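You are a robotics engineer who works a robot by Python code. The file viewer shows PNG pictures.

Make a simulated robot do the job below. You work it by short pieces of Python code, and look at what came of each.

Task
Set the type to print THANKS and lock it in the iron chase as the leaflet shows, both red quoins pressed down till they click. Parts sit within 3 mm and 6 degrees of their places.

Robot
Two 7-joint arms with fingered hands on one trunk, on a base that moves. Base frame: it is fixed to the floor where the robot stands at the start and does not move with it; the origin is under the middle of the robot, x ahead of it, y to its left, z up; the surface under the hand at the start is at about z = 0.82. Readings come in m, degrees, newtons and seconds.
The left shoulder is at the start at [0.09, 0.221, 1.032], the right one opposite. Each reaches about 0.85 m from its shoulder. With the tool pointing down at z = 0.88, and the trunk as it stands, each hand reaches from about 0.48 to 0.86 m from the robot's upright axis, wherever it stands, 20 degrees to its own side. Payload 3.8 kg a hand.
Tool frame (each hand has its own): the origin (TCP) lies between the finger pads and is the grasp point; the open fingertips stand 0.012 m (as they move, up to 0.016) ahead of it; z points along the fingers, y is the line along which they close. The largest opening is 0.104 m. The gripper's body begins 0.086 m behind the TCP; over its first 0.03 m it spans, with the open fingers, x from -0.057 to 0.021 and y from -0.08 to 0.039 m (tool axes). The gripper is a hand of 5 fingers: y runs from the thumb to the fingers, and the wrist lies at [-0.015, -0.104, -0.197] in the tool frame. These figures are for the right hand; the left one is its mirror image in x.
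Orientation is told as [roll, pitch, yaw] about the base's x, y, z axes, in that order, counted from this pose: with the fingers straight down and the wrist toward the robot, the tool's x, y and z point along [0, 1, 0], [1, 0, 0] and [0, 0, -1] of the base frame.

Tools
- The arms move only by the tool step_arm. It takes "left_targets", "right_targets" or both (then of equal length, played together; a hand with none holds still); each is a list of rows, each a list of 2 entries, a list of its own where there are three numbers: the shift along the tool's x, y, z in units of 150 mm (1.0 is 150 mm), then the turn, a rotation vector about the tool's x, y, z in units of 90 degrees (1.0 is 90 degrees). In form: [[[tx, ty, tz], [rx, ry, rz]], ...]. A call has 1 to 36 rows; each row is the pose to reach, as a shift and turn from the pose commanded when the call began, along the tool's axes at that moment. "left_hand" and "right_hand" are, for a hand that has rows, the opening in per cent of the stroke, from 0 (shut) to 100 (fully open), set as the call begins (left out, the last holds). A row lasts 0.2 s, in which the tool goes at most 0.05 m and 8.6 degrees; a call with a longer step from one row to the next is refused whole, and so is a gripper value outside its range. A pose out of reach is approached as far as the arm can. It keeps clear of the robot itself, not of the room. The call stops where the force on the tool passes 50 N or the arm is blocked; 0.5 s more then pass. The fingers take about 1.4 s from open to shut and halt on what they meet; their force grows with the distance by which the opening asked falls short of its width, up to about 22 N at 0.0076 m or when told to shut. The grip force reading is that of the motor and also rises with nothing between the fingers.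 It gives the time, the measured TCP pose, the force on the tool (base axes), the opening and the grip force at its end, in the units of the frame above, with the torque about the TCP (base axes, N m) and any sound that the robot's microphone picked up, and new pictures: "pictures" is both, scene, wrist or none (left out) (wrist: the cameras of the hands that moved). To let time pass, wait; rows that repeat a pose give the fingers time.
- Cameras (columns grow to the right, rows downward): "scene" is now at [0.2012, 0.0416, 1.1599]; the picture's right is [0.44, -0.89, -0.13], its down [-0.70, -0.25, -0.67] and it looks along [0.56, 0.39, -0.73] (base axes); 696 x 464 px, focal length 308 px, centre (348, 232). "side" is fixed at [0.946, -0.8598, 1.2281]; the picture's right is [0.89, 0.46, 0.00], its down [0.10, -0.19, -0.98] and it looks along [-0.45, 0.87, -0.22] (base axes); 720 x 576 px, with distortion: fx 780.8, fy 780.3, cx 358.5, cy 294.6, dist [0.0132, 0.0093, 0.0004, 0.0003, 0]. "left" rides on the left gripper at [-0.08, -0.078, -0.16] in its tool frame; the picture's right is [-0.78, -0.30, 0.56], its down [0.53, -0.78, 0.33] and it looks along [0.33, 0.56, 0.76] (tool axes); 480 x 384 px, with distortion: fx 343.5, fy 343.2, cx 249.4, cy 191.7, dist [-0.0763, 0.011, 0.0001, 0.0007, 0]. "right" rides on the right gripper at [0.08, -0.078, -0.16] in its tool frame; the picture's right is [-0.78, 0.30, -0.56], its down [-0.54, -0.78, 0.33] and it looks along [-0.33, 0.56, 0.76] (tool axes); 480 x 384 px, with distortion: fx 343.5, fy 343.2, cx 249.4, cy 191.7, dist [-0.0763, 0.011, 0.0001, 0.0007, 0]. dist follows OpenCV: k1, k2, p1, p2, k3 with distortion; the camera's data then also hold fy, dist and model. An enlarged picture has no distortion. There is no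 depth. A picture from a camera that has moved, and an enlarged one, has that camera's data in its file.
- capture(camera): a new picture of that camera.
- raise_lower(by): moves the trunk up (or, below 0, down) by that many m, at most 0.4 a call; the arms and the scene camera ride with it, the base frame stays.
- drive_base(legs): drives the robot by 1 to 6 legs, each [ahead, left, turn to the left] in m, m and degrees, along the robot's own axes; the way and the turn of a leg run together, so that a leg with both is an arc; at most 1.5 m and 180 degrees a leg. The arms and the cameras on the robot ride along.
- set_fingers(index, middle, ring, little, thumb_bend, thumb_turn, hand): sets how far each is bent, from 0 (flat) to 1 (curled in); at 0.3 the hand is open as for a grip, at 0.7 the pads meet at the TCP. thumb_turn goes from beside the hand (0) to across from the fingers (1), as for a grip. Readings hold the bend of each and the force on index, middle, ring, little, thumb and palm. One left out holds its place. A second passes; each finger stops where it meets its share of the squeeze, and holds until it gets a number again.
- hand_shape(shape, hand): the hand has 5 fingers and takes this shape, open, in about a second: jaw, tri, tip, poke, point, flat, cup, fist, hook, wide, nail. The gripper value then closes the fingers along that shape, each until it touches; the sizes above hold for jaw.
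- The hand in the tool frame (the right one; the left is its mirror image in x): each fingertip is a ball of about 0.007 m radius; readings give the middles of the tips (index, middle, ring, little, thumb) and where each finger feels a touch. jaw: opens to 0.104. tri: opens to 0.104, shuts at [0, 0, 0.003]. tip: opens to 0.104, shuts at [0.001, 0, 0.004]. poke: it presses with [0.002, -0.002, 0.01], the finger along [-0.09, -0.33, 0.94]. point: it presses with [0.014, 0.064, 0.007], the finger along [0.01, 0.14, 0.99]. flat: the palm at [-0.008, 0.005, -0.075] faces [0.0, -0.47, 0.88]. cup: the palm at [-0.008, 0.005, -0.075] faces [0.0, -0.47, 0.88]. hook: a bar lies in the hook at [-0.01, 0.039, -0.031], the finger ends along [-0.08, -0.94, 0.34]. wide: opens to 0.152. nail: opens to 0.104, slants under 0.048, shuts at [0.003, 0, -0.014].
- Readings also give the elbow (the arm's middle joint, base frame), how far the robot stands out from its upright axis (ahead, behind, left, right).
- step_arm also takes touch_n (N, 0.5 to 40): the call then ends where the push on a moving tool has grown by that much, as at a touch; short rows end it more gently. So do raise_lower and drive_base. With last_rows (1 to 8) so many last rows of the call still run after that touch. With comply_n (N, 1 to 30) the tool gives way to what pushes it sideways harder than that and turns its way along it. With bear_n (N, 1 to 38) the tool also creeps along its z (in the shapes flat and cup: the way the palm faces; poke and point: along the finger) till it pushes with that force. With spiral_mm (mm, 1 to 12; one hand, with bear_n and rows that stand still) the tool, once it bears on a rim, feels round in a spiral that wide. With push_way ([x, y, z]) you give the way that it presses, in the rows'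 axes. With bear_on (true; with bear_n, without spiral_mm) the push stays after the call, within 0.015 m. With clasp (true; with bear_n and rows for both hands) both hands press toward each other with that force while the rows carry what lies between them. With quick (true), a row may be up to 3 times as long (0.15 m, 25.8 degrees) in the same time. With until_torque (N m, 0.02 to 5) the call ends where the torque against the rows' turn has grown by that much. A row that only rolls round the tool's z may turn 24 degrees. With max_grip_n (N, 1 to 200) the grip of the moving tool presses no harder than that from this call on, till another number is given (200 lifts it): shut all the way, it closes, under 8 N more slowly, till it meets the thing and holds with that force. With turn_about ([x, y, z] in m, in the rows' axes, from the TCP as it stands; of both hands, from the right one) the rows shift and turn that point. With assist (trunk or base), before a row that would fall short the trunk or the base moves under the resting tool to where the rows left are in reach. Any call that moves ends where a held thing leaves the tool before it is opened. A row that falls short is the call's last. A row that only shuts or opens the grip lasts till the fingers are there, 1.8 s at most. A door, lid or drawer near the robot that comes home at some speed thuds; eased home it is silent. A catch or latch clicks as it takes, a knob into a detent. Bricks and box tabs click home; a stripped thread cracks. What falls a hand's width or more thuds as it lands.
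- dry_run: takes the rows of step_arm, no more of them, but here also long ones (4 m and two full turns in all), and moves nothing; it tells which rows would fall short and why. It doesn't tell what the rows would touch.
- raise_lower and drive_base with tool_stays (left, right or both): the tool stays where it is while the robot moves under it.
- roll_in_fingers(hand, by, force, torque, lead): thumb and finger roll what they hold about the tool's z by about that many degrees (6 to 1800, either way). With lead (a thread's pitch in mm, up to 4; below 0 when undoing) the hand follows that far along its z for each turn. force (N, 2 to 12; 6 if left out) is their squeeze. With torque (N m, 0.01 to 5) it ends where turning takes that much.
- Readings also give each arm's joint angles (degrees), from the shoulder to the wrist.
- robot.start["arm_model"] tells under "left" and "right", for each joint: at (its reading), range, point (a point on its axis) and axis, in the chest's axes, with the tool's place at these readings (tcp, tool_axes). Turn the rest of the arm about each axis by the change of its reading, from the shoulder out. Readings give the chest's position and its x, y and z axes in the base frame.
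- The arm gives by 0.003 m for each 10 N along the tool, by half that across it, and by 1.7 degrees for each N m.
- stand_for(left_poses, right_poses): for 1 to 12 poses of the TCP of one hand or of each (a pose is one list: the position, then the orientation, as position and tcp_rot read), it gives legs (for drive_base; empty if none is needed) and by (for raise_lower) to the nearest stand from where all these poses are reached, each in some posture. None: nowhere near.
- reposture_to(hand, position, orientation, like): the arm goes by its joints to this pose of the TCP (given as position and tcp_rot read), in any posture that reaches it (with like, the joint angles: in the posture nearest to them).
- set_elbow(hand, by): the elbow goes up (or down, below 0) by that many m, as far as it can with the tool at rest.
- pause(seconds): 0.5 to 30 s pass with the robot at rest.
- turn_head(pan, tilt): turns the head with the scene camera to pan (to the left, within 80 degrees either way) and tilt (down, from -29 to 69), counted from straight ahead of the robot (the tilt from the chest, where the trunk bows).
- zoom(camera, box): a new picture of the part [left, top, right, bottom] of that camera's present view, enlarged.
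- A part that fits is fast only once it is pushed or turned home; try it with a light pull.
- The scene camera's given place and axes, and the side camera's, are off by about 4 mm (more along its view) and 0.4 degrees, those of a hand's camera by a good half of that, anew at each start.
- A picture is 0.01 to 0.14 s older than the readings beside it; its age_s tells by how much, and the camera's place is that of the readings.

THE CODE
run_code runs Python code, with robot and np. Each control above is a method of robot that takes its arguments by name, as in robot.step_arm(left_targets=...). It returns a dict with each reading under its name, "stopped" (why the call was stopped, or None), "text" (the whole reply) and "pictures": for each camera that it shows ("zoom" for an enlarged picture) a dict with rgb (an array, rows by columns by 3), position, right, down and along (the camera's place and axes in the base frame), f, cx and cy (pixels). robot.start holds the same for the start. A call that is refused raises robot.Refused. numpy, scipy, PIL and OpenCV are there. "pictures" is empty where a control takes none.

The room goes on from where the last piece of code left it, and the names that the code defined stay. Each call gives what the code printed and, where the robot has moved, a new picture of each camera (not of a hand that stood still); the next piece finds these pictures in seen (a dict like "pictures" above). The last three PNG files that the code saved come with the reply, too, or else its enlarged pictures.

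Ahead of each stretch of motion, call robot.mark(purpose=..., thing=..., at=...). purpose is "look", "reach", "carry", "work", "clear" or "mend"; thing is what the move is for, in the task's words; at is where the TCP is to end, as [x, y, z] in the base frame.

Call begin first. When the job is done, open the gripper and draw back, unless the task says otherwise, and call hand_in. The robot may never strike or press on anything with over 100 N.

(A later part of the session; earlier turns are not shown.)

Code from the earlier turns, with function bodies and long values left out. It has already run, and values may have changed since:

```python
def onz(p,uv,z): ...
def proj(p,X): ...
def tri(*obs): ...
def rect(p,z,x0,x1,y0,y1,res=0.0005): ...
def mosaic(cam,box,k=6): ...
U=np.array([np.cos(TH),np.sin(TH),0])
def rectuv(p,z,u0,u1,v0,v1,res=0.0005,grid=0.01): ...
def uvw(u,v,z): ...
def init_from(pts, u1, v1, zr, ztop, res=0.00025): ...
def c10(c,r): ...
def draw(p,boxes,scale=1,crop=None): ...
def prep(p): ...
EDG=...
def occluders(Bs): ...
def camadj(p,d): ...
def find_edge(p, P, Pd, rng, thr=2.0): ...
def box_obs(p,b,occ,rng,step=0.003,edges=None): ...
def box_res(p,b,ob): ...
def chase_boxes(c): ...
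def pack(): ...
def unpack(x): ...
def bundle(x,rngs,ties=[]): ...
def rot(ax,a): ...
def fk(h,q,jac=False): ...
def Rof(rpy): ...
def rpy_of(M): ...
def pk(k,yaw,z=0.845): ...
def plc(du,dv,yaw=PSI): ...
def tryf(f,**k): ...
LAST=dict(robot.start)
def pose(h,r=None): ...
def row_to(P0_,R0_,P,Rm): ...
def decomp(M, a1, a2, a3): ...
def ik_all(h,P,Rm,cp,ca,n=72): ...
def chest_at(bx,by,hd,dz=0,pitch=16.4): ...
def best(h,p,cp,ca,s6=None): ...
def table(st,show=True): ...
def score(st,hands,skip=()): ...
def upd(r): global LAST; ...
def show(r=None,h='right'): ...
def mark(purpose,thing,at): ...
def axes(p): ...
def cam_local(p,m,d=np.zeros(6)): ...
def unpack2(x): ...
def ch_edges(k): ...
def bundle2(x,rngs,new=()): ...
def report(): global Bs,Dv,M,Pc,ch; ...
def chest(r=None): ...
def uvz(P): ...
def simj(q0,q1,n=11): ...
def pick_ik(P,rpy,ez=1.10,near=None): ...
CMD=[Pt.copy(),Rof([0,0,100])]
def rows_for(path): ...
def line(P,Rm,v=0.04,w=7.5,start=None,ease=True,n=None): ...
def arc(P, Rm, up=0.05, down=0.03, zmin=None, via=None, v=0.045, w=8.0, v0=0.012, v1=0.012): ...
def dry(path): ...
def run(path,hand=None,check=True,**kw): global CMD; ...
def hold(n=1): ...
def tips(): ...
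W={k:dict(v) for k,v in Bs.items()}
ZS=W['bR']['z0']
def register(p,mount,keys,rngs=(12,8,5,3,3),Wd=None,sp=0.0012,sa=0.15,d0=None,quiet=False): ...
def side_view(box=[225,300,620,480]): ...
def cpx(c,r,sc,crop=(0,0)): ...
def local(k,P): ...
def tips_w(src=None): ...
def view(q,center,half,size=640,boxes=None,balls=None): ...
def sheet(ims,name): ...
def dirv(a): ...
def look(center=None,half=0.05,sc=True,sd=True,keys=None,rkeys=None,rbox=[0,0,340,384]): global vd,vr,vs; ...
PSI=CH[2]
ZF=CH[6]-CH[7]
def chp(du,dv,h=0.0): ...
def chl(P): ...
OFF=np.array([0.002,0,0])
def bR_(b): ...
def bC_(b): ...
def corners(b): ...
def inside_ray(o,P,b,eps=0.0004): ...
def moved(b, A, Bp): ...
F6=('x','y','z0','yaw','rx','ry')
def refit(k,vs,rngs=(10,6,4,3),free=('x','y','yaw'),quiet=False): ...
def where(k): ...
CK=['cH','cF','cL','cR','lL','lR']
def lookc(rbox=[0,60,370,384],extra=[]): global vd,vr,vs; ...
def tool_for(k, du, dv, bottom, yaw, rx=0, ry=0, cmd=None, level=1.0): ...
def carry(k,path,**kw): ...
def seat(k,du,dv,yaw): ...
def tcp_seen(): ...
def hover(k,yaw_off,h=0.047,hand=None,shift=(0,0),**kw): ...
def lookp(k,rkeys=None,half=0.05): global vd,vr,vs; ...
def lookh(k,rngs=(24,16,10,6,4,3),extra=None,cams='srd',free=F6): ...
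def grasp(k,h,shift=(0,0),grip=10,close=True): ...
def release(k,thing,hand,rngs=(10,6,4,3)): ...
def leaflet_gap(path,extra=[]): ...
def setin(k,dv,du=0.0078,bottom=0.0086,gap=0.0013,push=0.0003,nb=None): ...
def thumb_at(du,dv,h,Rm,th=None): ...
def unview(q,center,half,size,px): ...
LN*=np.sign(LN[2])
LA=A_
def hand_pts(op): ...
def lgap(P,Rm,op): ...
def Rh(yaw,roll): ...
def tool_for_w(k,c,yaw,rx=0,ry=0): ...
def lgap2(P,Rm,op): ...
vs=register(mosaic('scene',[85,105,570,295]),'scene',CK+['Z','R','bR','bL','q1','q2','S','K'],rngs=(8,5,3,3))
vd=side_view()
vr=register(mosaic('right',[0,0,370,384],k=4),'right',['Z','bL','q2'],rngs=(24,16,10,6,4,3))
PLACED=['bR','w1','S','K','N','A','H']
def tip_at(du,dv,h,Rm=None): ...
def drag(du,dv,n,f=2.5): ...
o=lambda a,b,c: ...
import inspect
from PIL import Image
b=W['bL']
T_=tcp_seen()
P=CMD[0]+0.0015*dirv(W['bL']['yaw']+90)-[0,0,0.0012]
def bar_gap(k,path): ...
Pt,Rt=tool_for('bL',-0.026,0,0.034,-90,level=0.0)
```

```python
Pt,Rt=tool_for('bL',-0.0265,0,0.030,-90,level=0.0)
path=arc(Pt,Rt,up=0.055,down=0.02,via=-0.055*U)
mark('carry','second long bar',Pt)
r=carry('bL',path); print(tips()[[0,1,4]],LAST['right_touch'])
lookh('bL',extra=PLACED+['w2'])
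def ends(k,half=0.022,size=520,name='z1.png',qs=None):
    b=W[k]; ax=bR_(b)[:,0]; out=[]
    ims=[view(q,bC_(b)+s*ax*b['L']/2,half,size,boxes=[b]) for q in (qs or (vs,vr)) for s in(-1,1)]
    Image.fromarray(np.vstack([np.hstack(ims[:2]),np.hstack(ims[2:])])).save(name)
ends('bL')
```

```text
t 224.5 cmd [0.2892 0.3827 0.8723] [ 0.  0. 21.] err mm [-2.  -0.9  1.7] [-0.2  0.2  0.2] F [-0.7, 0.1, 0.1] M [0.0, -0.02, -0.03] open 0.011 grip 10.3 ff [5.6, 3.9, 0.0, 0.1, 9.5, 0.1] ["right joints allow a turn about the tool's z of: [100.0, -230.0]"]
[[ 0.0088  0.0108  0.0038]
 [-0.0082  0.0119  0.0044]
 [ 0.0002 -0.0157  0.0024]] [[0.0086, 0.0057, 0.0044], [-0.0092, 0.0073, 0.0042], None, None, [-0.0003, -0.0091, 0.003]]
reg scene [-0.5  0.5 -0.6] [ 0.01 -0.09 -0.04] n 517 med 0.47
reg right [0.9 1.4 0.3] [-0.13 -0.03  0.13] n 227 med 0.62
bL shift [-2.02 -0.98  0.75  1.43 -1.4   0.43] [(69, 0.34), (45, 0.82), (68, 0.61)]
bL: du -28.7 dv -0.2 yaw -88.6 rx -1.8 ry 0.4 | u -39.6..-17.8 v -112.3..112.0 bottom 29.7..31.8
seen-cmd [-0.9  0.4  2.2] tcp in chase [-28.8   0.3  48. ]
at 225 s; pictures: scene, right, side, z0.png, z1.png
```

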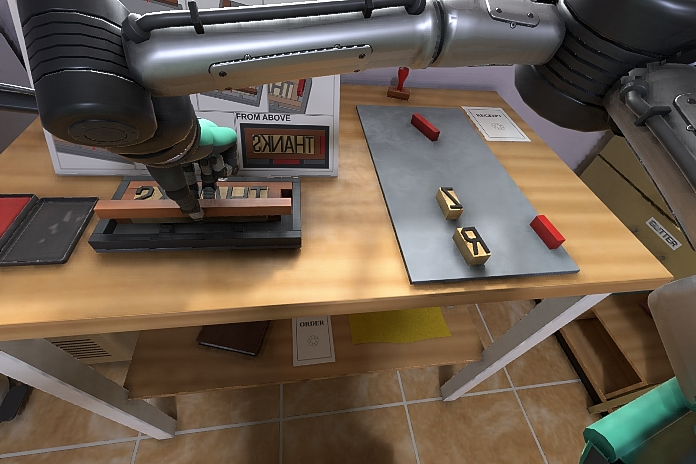

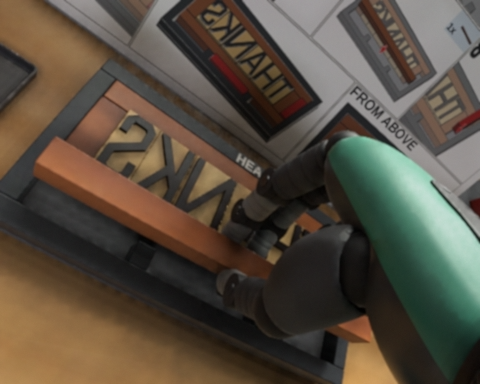

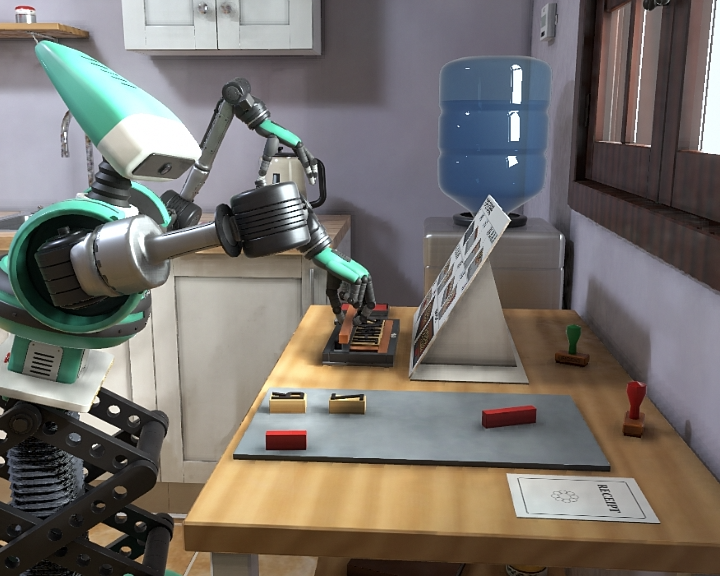

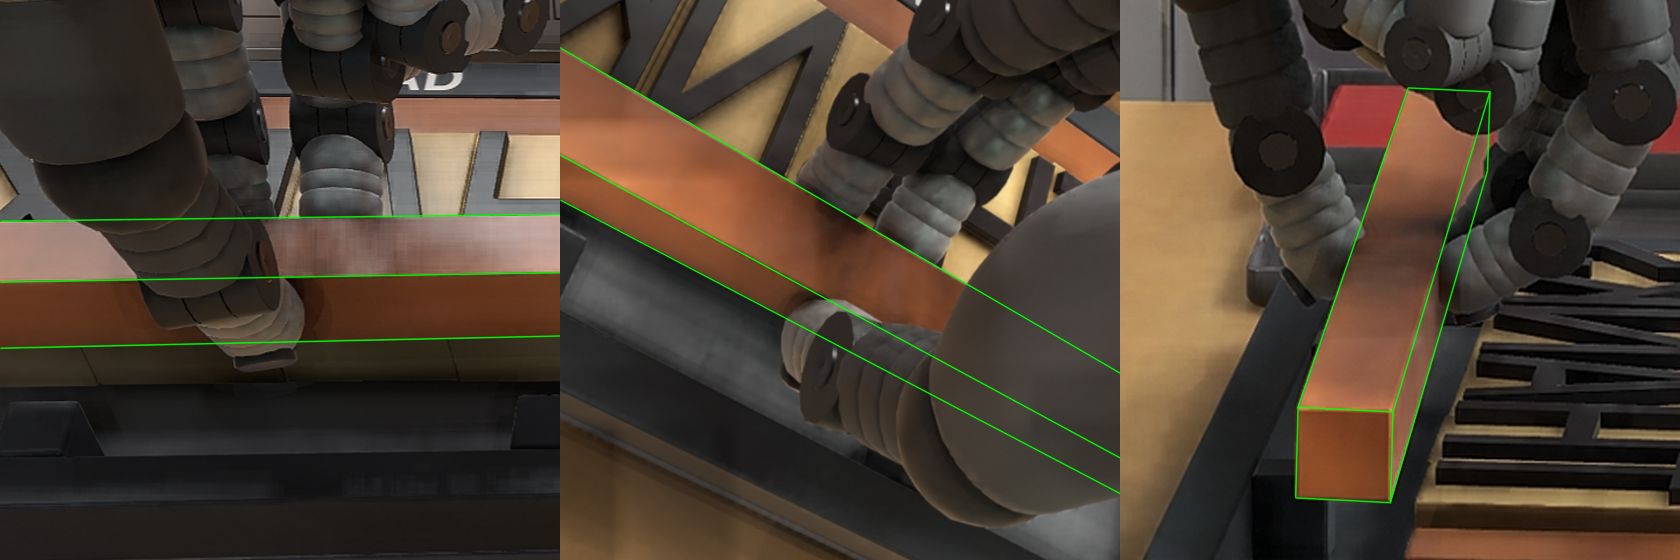

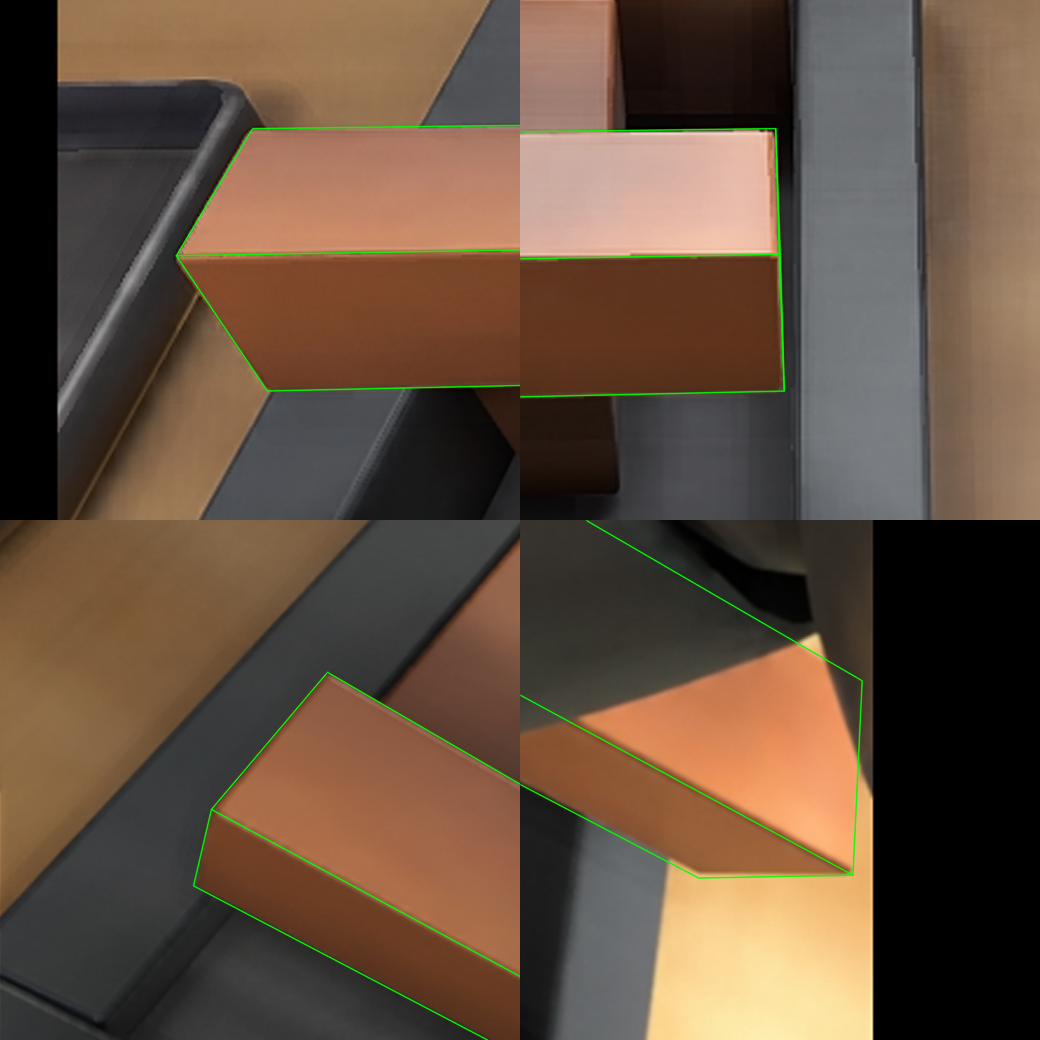

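```python
Pt,Rt=tool_for('bL',-0.0270,0,0.0240,-90,rx=-0.8,ry=-3.0)
print(Pt,rpy_of(Rt))
mark('carry','second long bar',Pt)
r=carry('bL',line(Pt,Rt,n=3))
lookh('bL',rngs=(10,6,4,3),extra=PLACED+['w2']); ends('bL')
```

```text
[0.2905 0.3838 0.8656] [-3.3756 -1.0925 19.6294]
t 225.5 cmd [0.2905 0.3838 0.8656] [-3.4 -1.1 19.6] err mm [-0.9  0.4  0.2] [ 0.  -0.1  0.2] F [0.3, 0.0, -0.8] M [0.02, -0.01, 0.01] open 0.011 grip 10.2 ff [5.4, 4.0, 0.0, 0.0, 9.5, 0.0] ["right joints allow a turn about the tool's z of: [110.0, -230.0]"]
reg scene [-0.9  0.9 -0.4] [-0.01 -0.1  -0.04] n 487 med 0.45
reg right [ 0.3  2.7 -0.1] [-0.19 -0.05  0.15] n 232 med 0.76
bL shift [ 0.12  0.66  0.02 -0.13 -0.01  0.01] [(69, 0.35), (42, 1.31), (68, 0.48)]
bL: du -26.6 dv 0.6 yaw -90.1 rx -0.8 ry -3.0 | u -34.9..-18.4 v -111.7..112.8 bottom 18.1..30.0
seen-cmd [-0.3  2.9  0.4] tcp in chase [-25.7   3.   39.5]
at 226 s; pictures: scene, right, side, z0.png, z1.png
```

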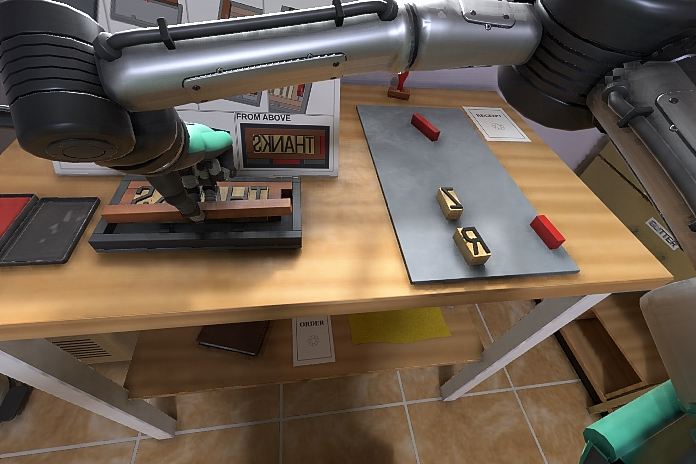

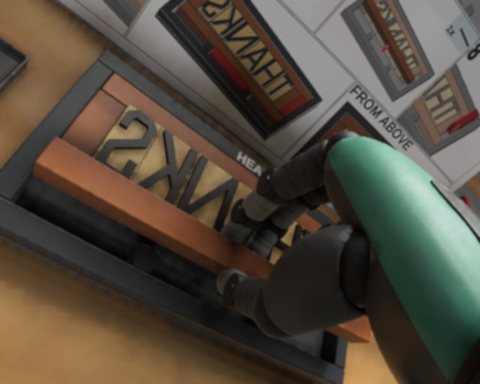

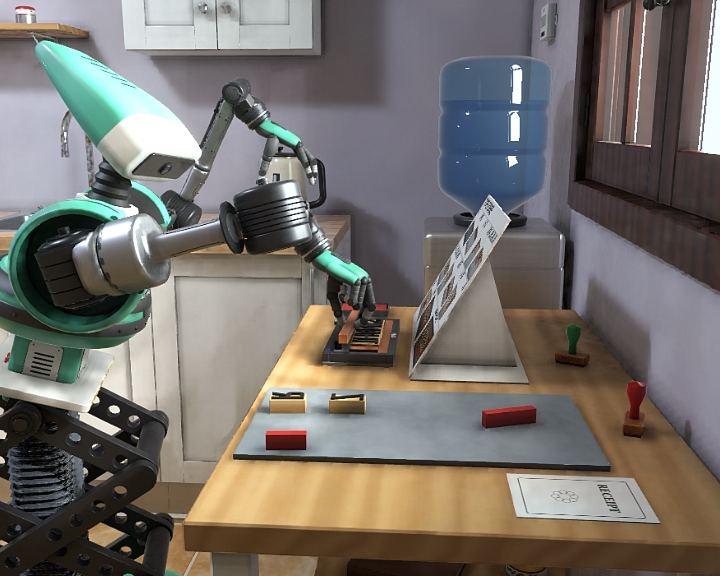

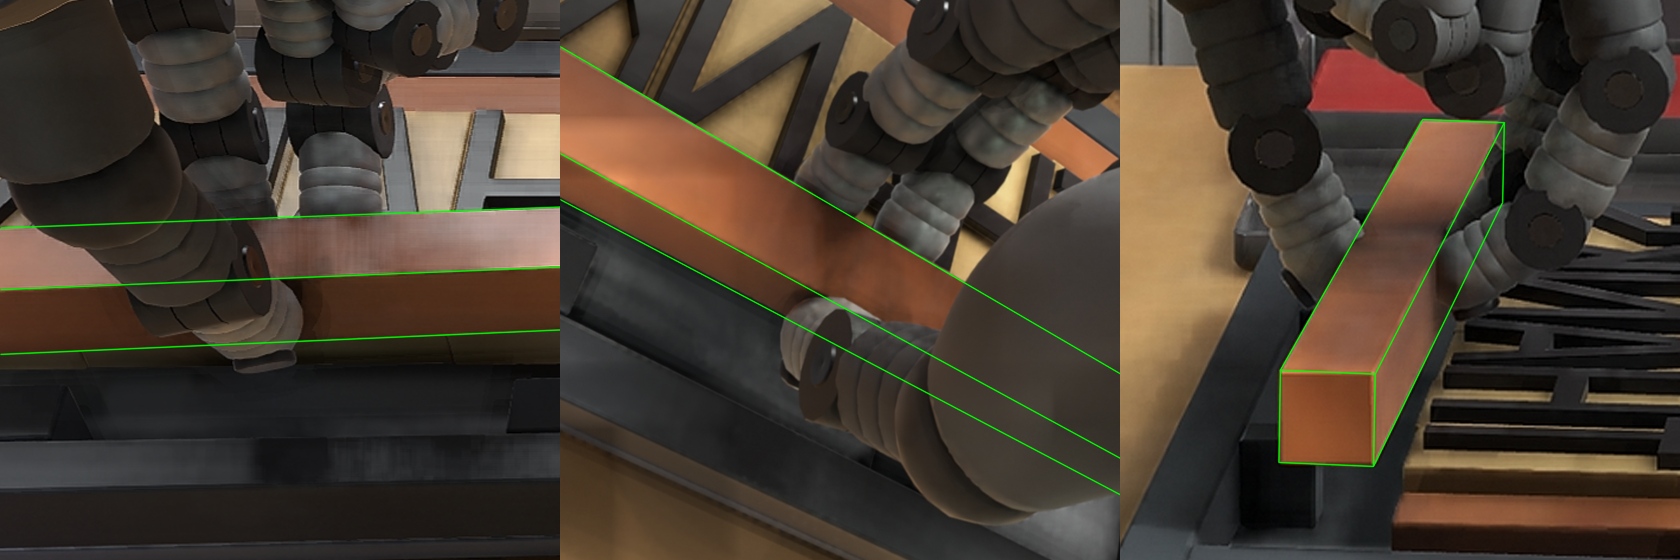

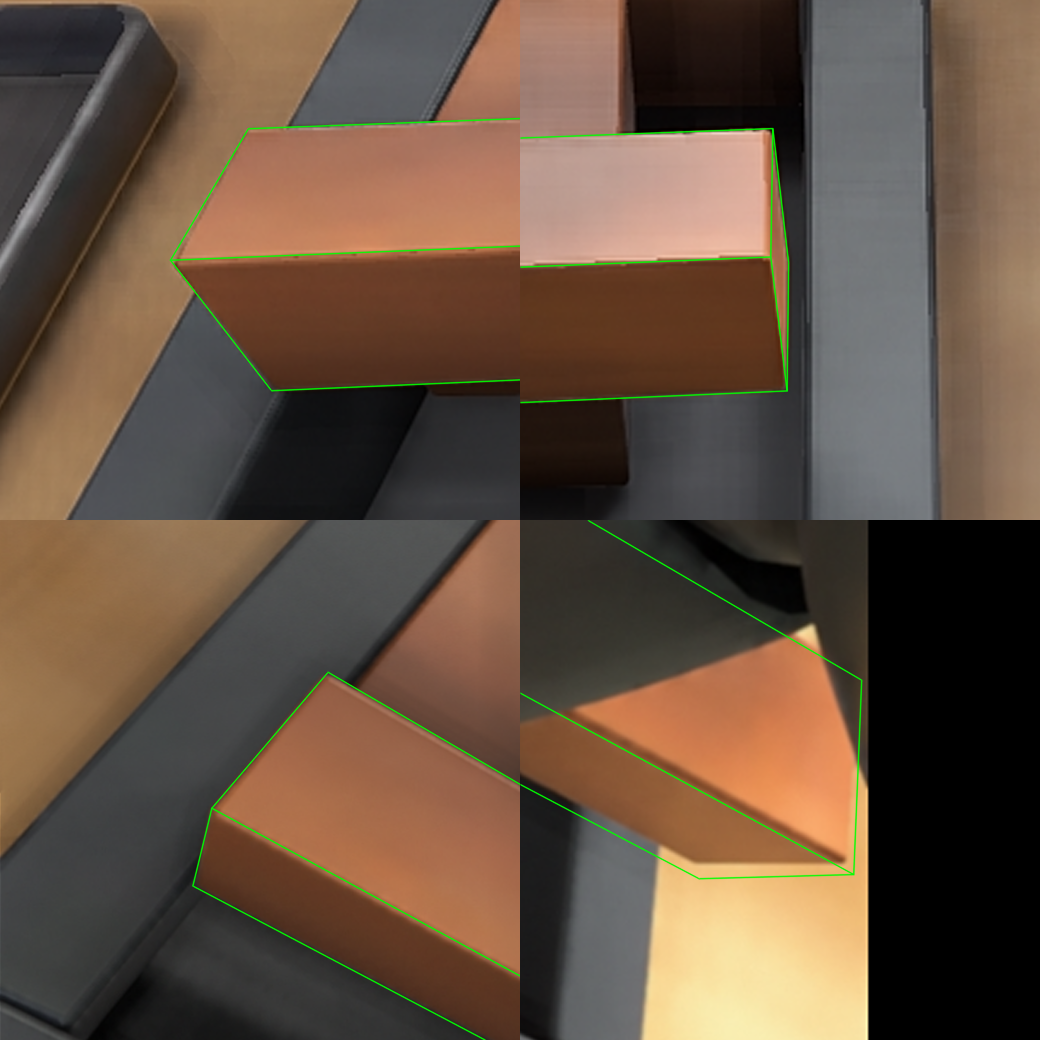

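```python
Pt,Rt=tool_for('bL',-0.0269,0.0004,0.0222,-90,rx=-0.8,ry=-3.8)
print(Pt,rpy_of(Rt))
mark('carry','second long bar',Pt)
r=carry('bL',line(Pt,Rt,n=2))
lookh('bL',rngs=(6,4,3),extra=PLACED+['w2']); ends('bL')
```

```text
[0.2903 0.3836 0.8638] [-4.1805 -1.1333 19.7719]
t 226.1 cmd [0.2903 0.3836 0.8638] [-4.2 -1.1 19.8] err mm [-0.5  1.1  1.7] [ 0.2 -0.1  0. ] F [0.0, -0.5, -0.4] M [-0.01, -0.01, 0.02] open 0.011 grip 10.0 ff [5.6, 3.9, 0.0, 0.0, 9.6, 0.0] ["right joints allow a turn about the tool's z of: [110.0, -230.0]"]
reg scene [-0.7  0.8 -0.5] [-0.   -0.1  -0.03] n 478 med 0.47
reg right [-1.3  1.1  1.1] [-0.1   0.1   0.15] n 237 med 0.68
bL shift [-0.04 -0.25  0.62 -0.01  0.21  0.38] [(69, 0.36), (46, 1.4), (67, 0.43)]
bL: du -27.0 dv 0.2 yaw -90.0 rx -0.6 ry -3.4 | u -35.0..-19.1 v -112.1..112.4 bottom 16.1..29.6
seen-cmd [-1.9  2.2  2.8] tcp in chase [-27.7   2.8  40.1]
at 226 s; pictures: scene, side, z0.png, z1.png
```

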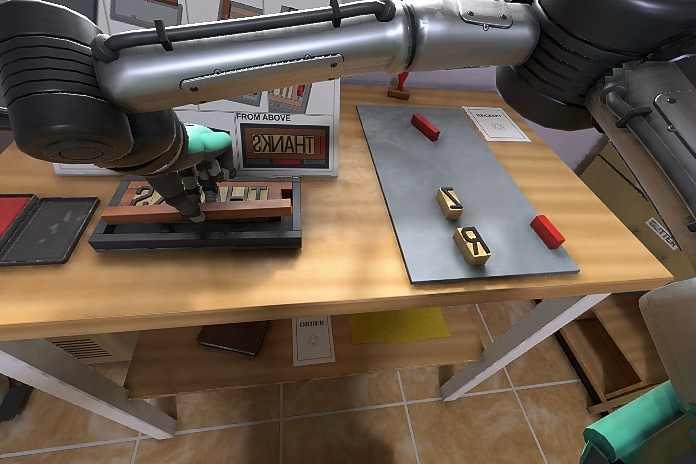

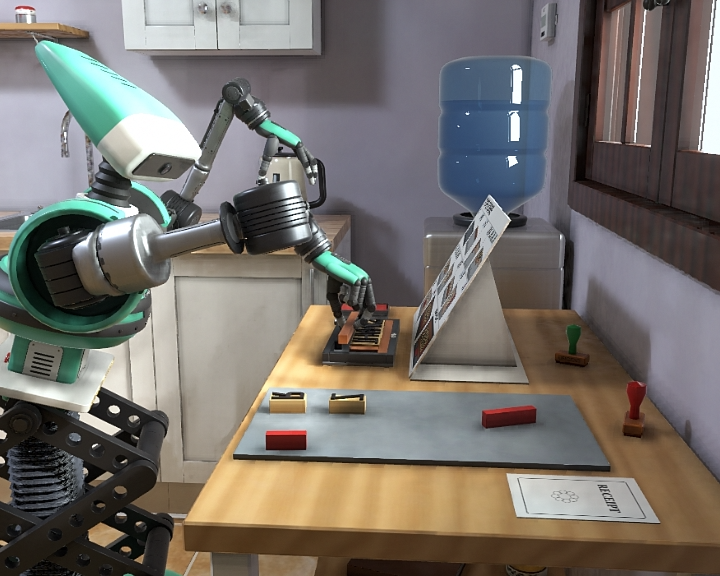

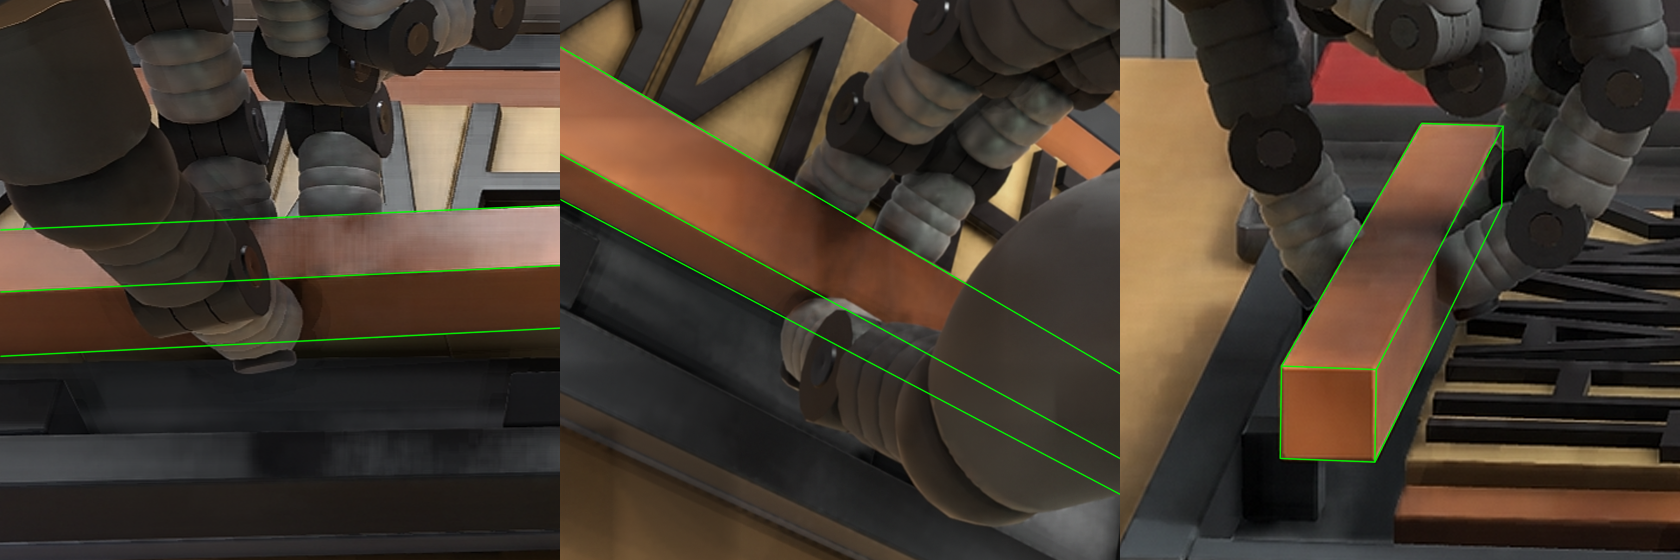

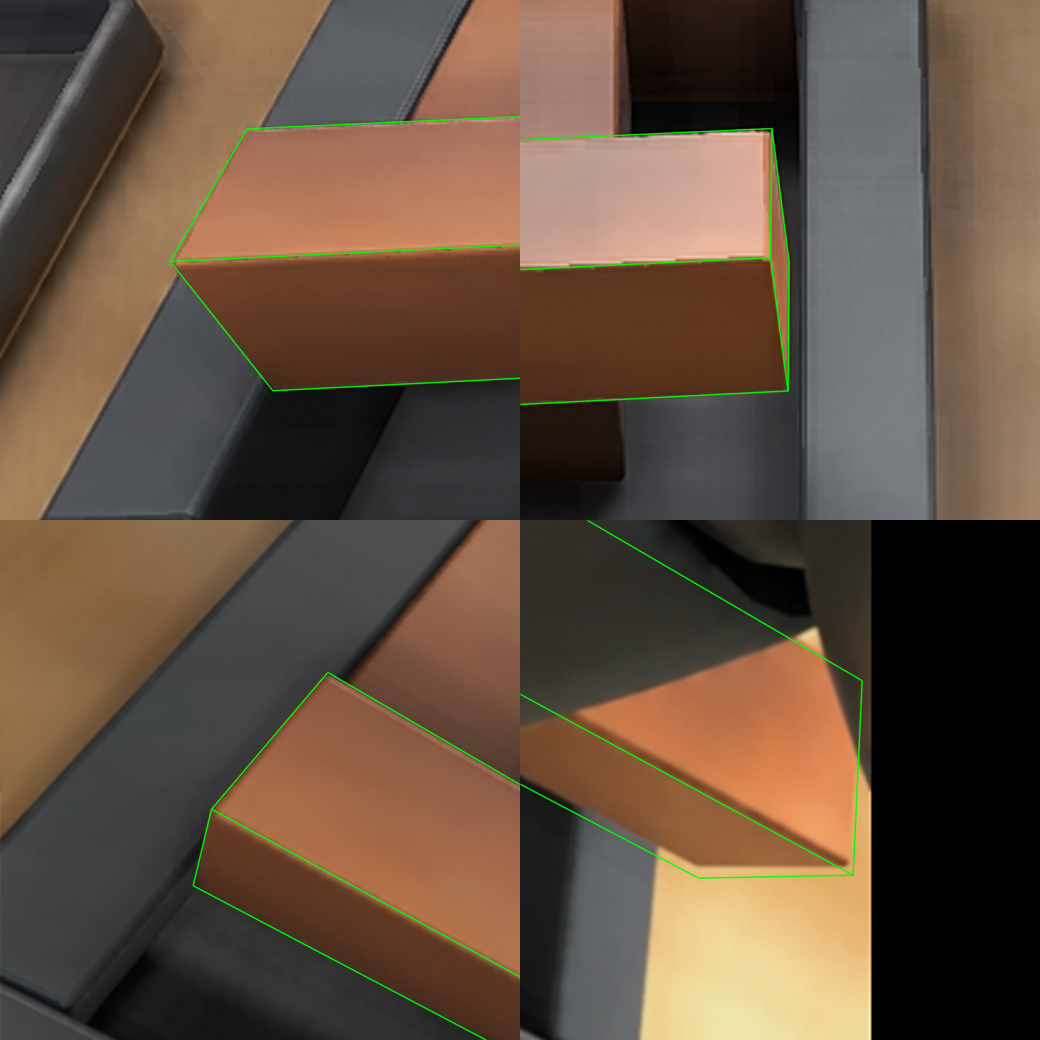

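```python
r=carry('bL',[(CMD[0]-[0,0,0.001],CMD[1])])
if abs(LAST['right_wrist_force'][2])<2:
    mark('clear','second long bar',CMD[0])
    r=run(hold(1),hand=22)
    seat('bL',-0.027,0,-90)
    lookc(extra=PLACED+['w2']); refit('bL',[vs,vr,vd],rngs=(10,6,4,3),free=F6); where('bL')
    sheet([view(q,bC_(W['bL']),0.06,560,boxes=[W['bL']]) for q in(vs,vr,vd)],'z0.png'); ends('bL')
```

```text
t 226.6 cmd [0.2903 0.3836 0.8628] [-4.2 -1.1 19.8] err mm [-0.5  0.1  0.8] [ 0.  -0.2  0. ] F [-0.1, 0.1, 1.1] M [0.02, -0.03, -0.02] open 0.0111 grip 9.6 ff [6.4, 3.9, 0.1, 0.0, 9.7, 0.0] ["right joints allow a turn about the tool's z of: [110.0, -230.0]"]
t 227.8 cmd [0.2903 0.3836 0.8628] [-4.2 -1.1 19.8] err mm [-0.5 -0.1  0.8] [ 0.  -0.2 -0.1] F [0.6, -0.2, 0.4] M [-0.02, 0.03, -0.02] open 0.0209 grip 0.1 ff [0.2, 0.1, 0.0, 0.0, 0.0, 0.1] ["right joints allow a turn about the tool's z of: [110.0, -230.0]"]
reg scene [-0.7  0.6 -0.5] [ 0.   -0.1  -0.03] n 518 med 0.54
reg right [-0.4  1.3  0.1] [-0.11  0.02  0.15] n 314 med 0.81
bL shift [-0.49  0.25  0.03  0.38 -0.51 -0.06] [(67, 0.78), (46, 0.64), (35, 0.44)]
bL: du -27.4 dv 0.4 yaw -89.6 rx -0.5 ry -0.1 | u -36.0..-18.7 v -111.6..112.4 bottom -0.2..0.2
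at 228 s; pictures: scene, right, side, z0.png, z1.png
```

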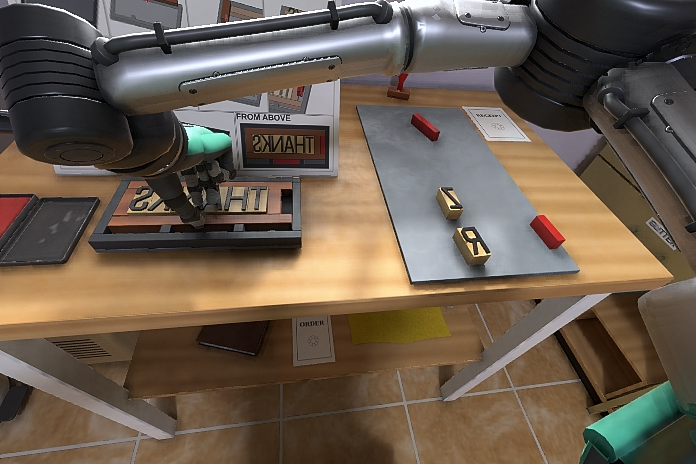

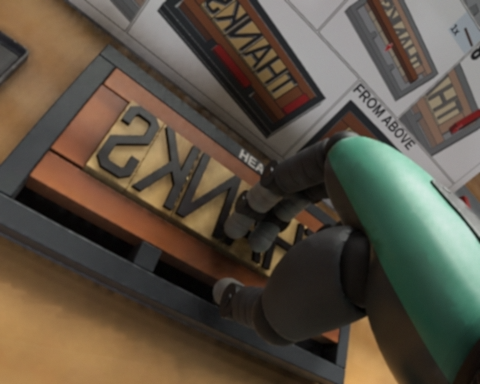

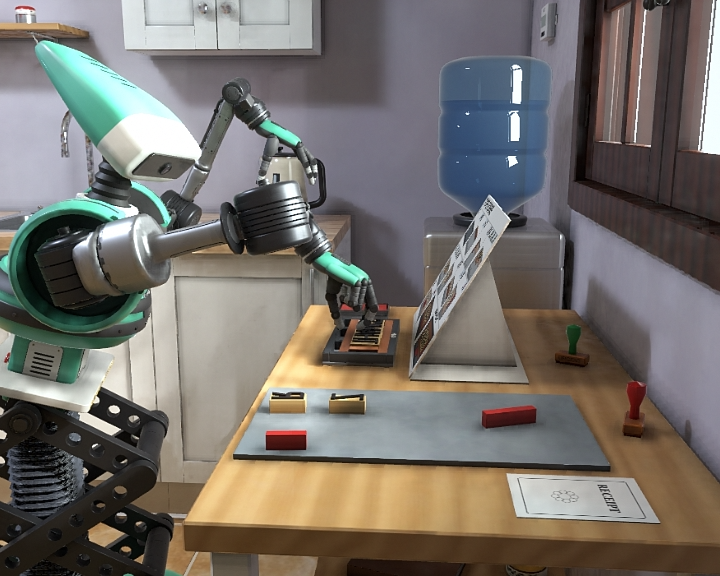

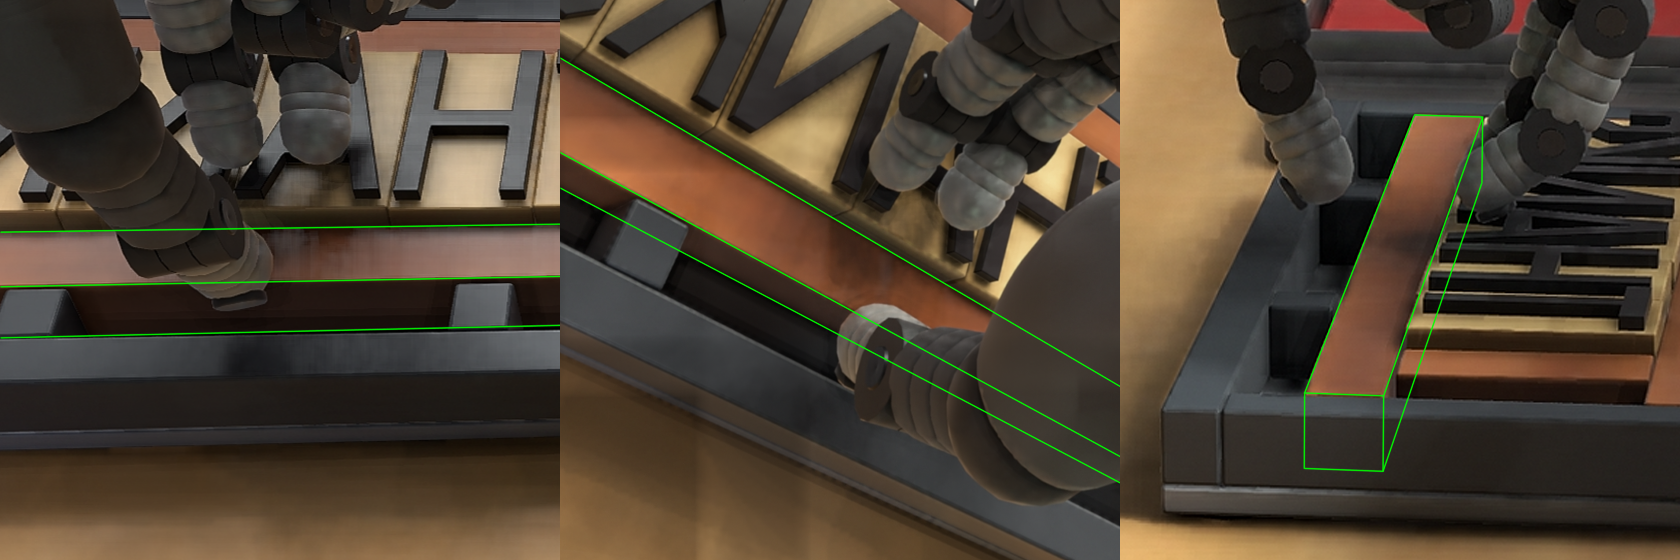

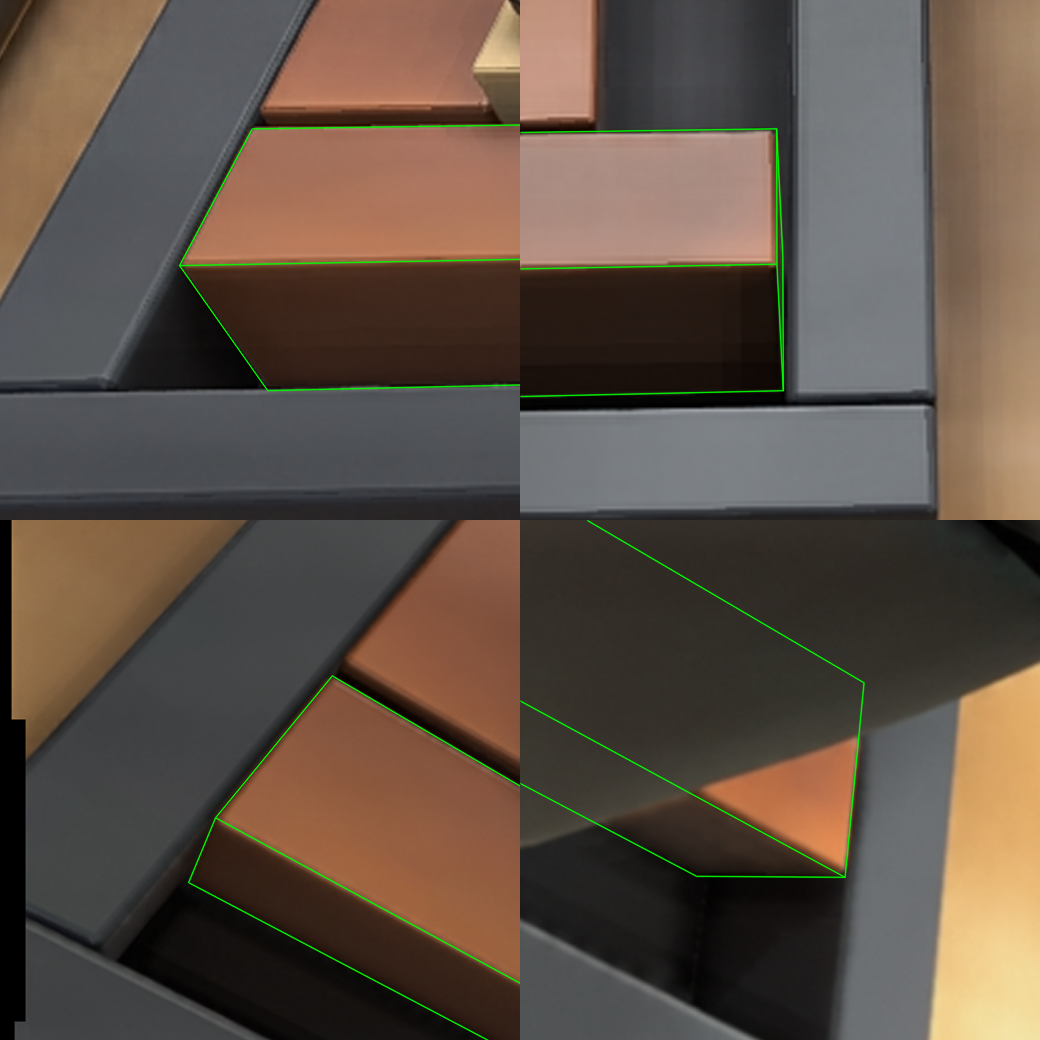

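```python
W['bL'].update(z0=ZF,rx=0.,ry=0.); refit('bL',[vs,vr,vd],rngs=(4,3)); where('bL')
for k in ('w2','bL'):
    if k not in PLACED: PLACED.append(k)
for k in CK+PLACED: where(k)
b=W['q1']; P=np.array([b['x'],b['y'],ZS+0.05])-OFF
path=arc(P,Rof([0,0,b['yaw']]),up=0.045,down=0.02); print(len(path),dry(path))
print(robot.dry_run(right_targets=rows_for(path+[(P-[0,0,0.03],path[-1][1])]))['text'])
```

```text
bL shift [ 0.03 -0.    0.03] [(68, 0.75), (46, 0.6), (36, 0.46)]
bL: du -27.3 dv 0.4 yaw -89.6 rx 0.0 ry 0.0 | u -36.0..-18.7 v -111.6..112.4 bottom 0.0..0.0
cH: du 55.2 dv 0.0 yaw 0.0 rx 0.0 ry 0.0 | u 49.6..60.9 v -124.4..124.4 bottom 0.0..0.0
cF: du -55.2 dv -0.0 yaw 0.0 rx 0.0 ry 0.0 | u -60.9..-49.6 v -124.4..124.4 bottom 0.0..0.0
cL: du 0.0 dv 118.7 yaw 0.0 rx 0.0 ry 0.0 | u -49.6..49.6 v 113.1..124.4 bottom 0.0..0.0
cR: du -0.0 dv -118.7 yaw 0.0 rx 0.0 ry 0.0 | u -49.6..49.6 v -124.4..-113.1 bottom 0.0..0.0
lL: du -42.9 dv 44.0 yaw 0.0 rx 0.0 ry 0.0 | u -49.6..-36.3 v 38.3..49.8 bottom 0.0..0.0
lR: du -42.9 dv -44.0 yaw 0.0 rx 0.0 ry 0.0 | u -49.6..-36.3 v -49.8..-38.3 bottom 0.0..0.0
bR: du 41.1 dv 0.1 yaw -90.0 rx 0.0 ry 0.0 | u 33.2..49.0 v -111.9..112.1 bottom 0.0..0.0
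w1: du 7.1 dv 103.6 yaw 0.1 rx 0.0 ry 0.0 | u -18.1..32.3 v 94.8..112.5 bottom 0.0..0.0
S: du 7.3 dv 83.4 yaw 0.8 rx 0.0 ry 0.0 | u -18.1..32.8 v 71.7..95.1 bottom 0.0..0.0
K: du 7.3 dv 57.6 yaw 0.4 rx 0.0 ry 0.0 | u -18.1..32.7 v 43.5..71.7 bottom 0.0..0.0
N: du 7.5 dv 26.7 yaw 0.4 rx 0.0 ry 0.0 | u -17.8..32.9 v 9.5..43.8 bottom 0.0..0.0
A: du 7.7 dv -6.4 yaw 0.1 rx 0.0 ry 0.0 | u -17.6..33.1 v -22.4..9.7 bottom 0.0..0.0
H: du 7.1 dv -37.4 yaw 0.5 rx 0.0 ry 0.0 | u -18.3..32.6 v -52.6..-22.2 bottom 0.0..0.0
T: du 7.6 dv -64.9 yaw 0.3 rx 0.0 ry 0.0 | u -17.7..33.0 v -77.6..-52.3 bottom 0.0..0.0
w2: du 7.5 dv -87.1 yaw 0.8 rx 0.0 ry 0.0 | u -18.0..32.9 v -96.3..-78.0 bottom 0.0..0.0
bL: du -27.3 dv 0.4 yaw -89.6 rx 0.0 ry 0.0 | u -36.0..-18.7 v -111.6..112.4 bottom 0.0..0.0
14 right hand would fall short: row 9 (row 9: joint 4 at its end (1 is at the shoulder); short by 0.022 m and 0.0 degrees; another posture of the arm reaches the last pose; with assist the robot looks for a place from which the rows are in reach)
right hand would fall short: row 9 (row 9: joint 4 at its end (1 is at the shoulder); short by 0.022 m and 0.0 degrees; another posture of the arm reaches the last pose; with assist the robot looks for a place from which the rows are in reach)
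right fingertips at the last pose, as now bent (base frame): [[0.451, -0.066, 0.844], [0.461, -0.081, 0.844], [0.449, -0.105, 0.914], [0.453, -0.117, 0.918], [0.423, -0.091, 0.845]]
at 228 s; pictures: scene, side
```

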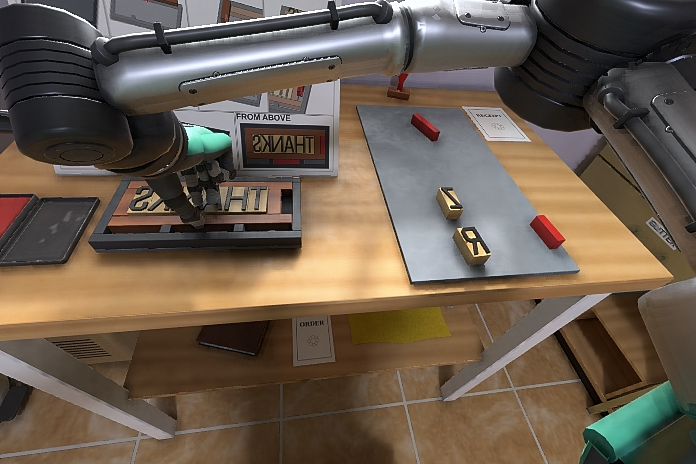

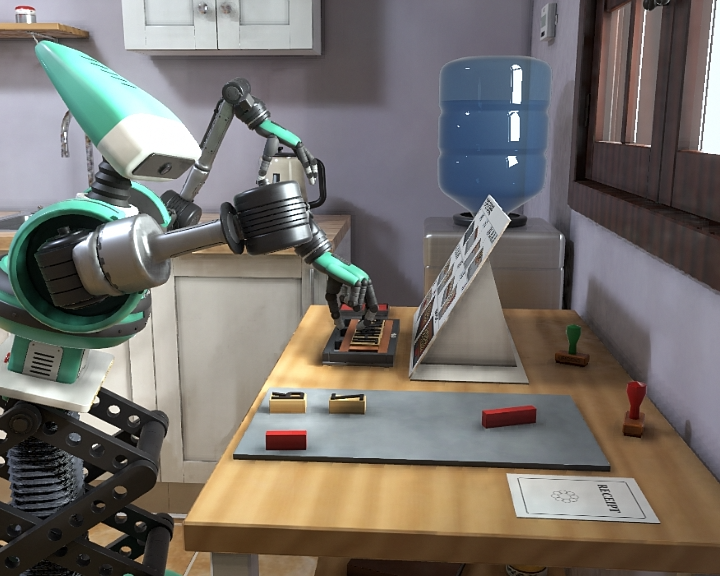

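```python
for via in (0.03,0.045,0.06):
    path=arc(P,Rof([0,0,b['yaw']]),up=0.04,down=0.02,via=via*U); print(via,len(path),dry(path),[round(lgap2(p,r_,0.075)*1000) for p,r_ in path])
print(pick_ik(P,[0,0,b['yaw']]), pick_ik(P-[0,0,0.03],[0,0,b['yaw']]))
print(pick_ik(chp(0.0076,-0.1045,0.03),[0,0,PSI]))
for y in (43.2,-46.8): print(y,pick_ik([0.671,0.1268,0.85],[0,0,y]))
print(pick_ik(chp(-0.042,0,0.03),[0,0,111.7]))
```

```text
0.03 14 every row is in reach [74, 79, 76, 72, 70, 70, 81, 110, 147, 186, 228, 269, 294, 292]
0.045 14 every row is in reach [74, 76, 69, 63, 58, 57, 70, 103, 142, 184, 226, 268, 293, 292]
0.06 15 every row is in reach [73, 75, 65, 56, 49, 45, 49, 76, 113, 152, 193, 233, 272, 294, 292]
(array([ 68.9358, 136.6113, -58.8318, 134.5512, 101.6794, -37.3431,  15.6855]), array([ 0.0908, -0.3194,  1.1564]), np.float64(9.448786166516186)) (array([ 60.5529, 137.5265, -60.0733, 135.2976,  98.5731, -27.9568,  18.3704]), array([ 0.1038, -0.3063,  1.1779]), np.float64(8.702369060401793))
(array([ 143.8498,   36.0274, -122.4589,  120.5318,   72.5789,  -70.9924,  100.1467]), array([ 0.3381, -0.0569,  1.1615]), np.float64(23.46818969825395))
43.2 (array([107.2007,  63.1575, -86.1896,  72.0181,  87.7168, -56.7607,   1.8577]), array([ 0.3519, -0.165 ,  1.0263]), np.float64(58.239332933417046))
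-46.8 (array([ 124.4114,   38.167 , -119.2274,   59.2569,   74.667 ,  -88.6824,  101.9334]), array([ 0.366 , -0.0473,  1.0834]), np.float64(26.317614281054645))
(array([ 124.8039,   36.7047, -105.5365,  104.747 ,  111.4103,  -45.8039,  -14.6362]), array([ 0.3634, -0.0387,  1.0929]), np.float64(39.25295150626238))
at 228 s; pictures: scene, side
```

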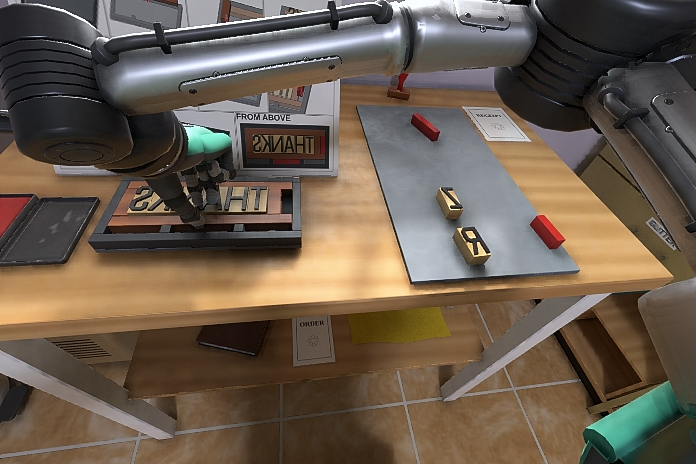

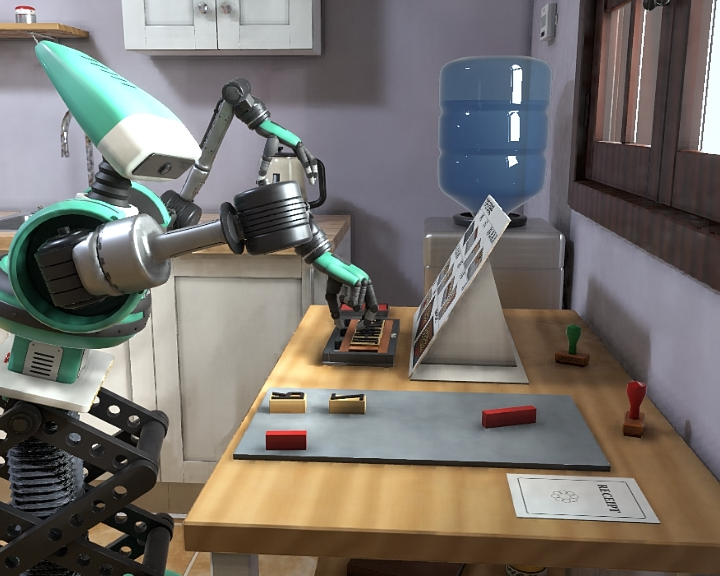

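```python
b=W['q1']; P=np.array([b['x'],b['y'],ZS+0.05])-OFF
mark('reach','short red quoin',P-[0,0,0.03])
path=arc(P,Rof([0,0,b['yaw']]),up=0.04,down=0.02,via=0.045*U)
r=run(path)
r=upd(robot.hand_shape(shape='tip',hand='right')); print(tips(), LAST['right_opening'], LAST['right_joint angles'])
lookp('q1',half=0.07)
```

```text
t 231.2 cmd [ 0.442  -0.0815  0.8767] [ 0.   0.  28.4] err mm [-3.5 -0.9  0.8] [ 0.1 -0.2 -0. ] F [0.7, 0.0, -0.1] M [0.0, -0.01, 0.04] open 0.022 grip 0.2 ff [0.0, 0.0, 0.1, 0.0, 0.0, 0.1] ["right joints allow a turn about the tool's z of: [80.0, -130.0]"]
[[ 0.0019  0.0575  0.0038]
 [-0.0088 -0.0039 -0.0446]
 [-0.024  -0.0071 -0.0556]
 [-0.0355 -0.0081 -0.0629]
 [ 0.     -0.0578  0.002 ]] 0.0935 [132.9, 126.8, -96.7, 135.2, 78.9, -75.3, 16.1]
reg scene [-0.3  0.7 -0.2] [ 0.   -0.03 -0.02] n 643 med 0.52
reg right [ 0.8  0.9 -0.2] [-0.02  0.03 -0.01] n 168 med 0.33
q1 shift [-0.04  0.07  0.02] [(72, 0.3), (72, 0.44), (72, 0.38)]
seen-cmd [-2.8  0.1  0.8] [-0.01 -0.19 -0.01] tcp in part [-4.2  2.3 50.8]
at 232 s; pictures: scene, right, side, z0.png
```

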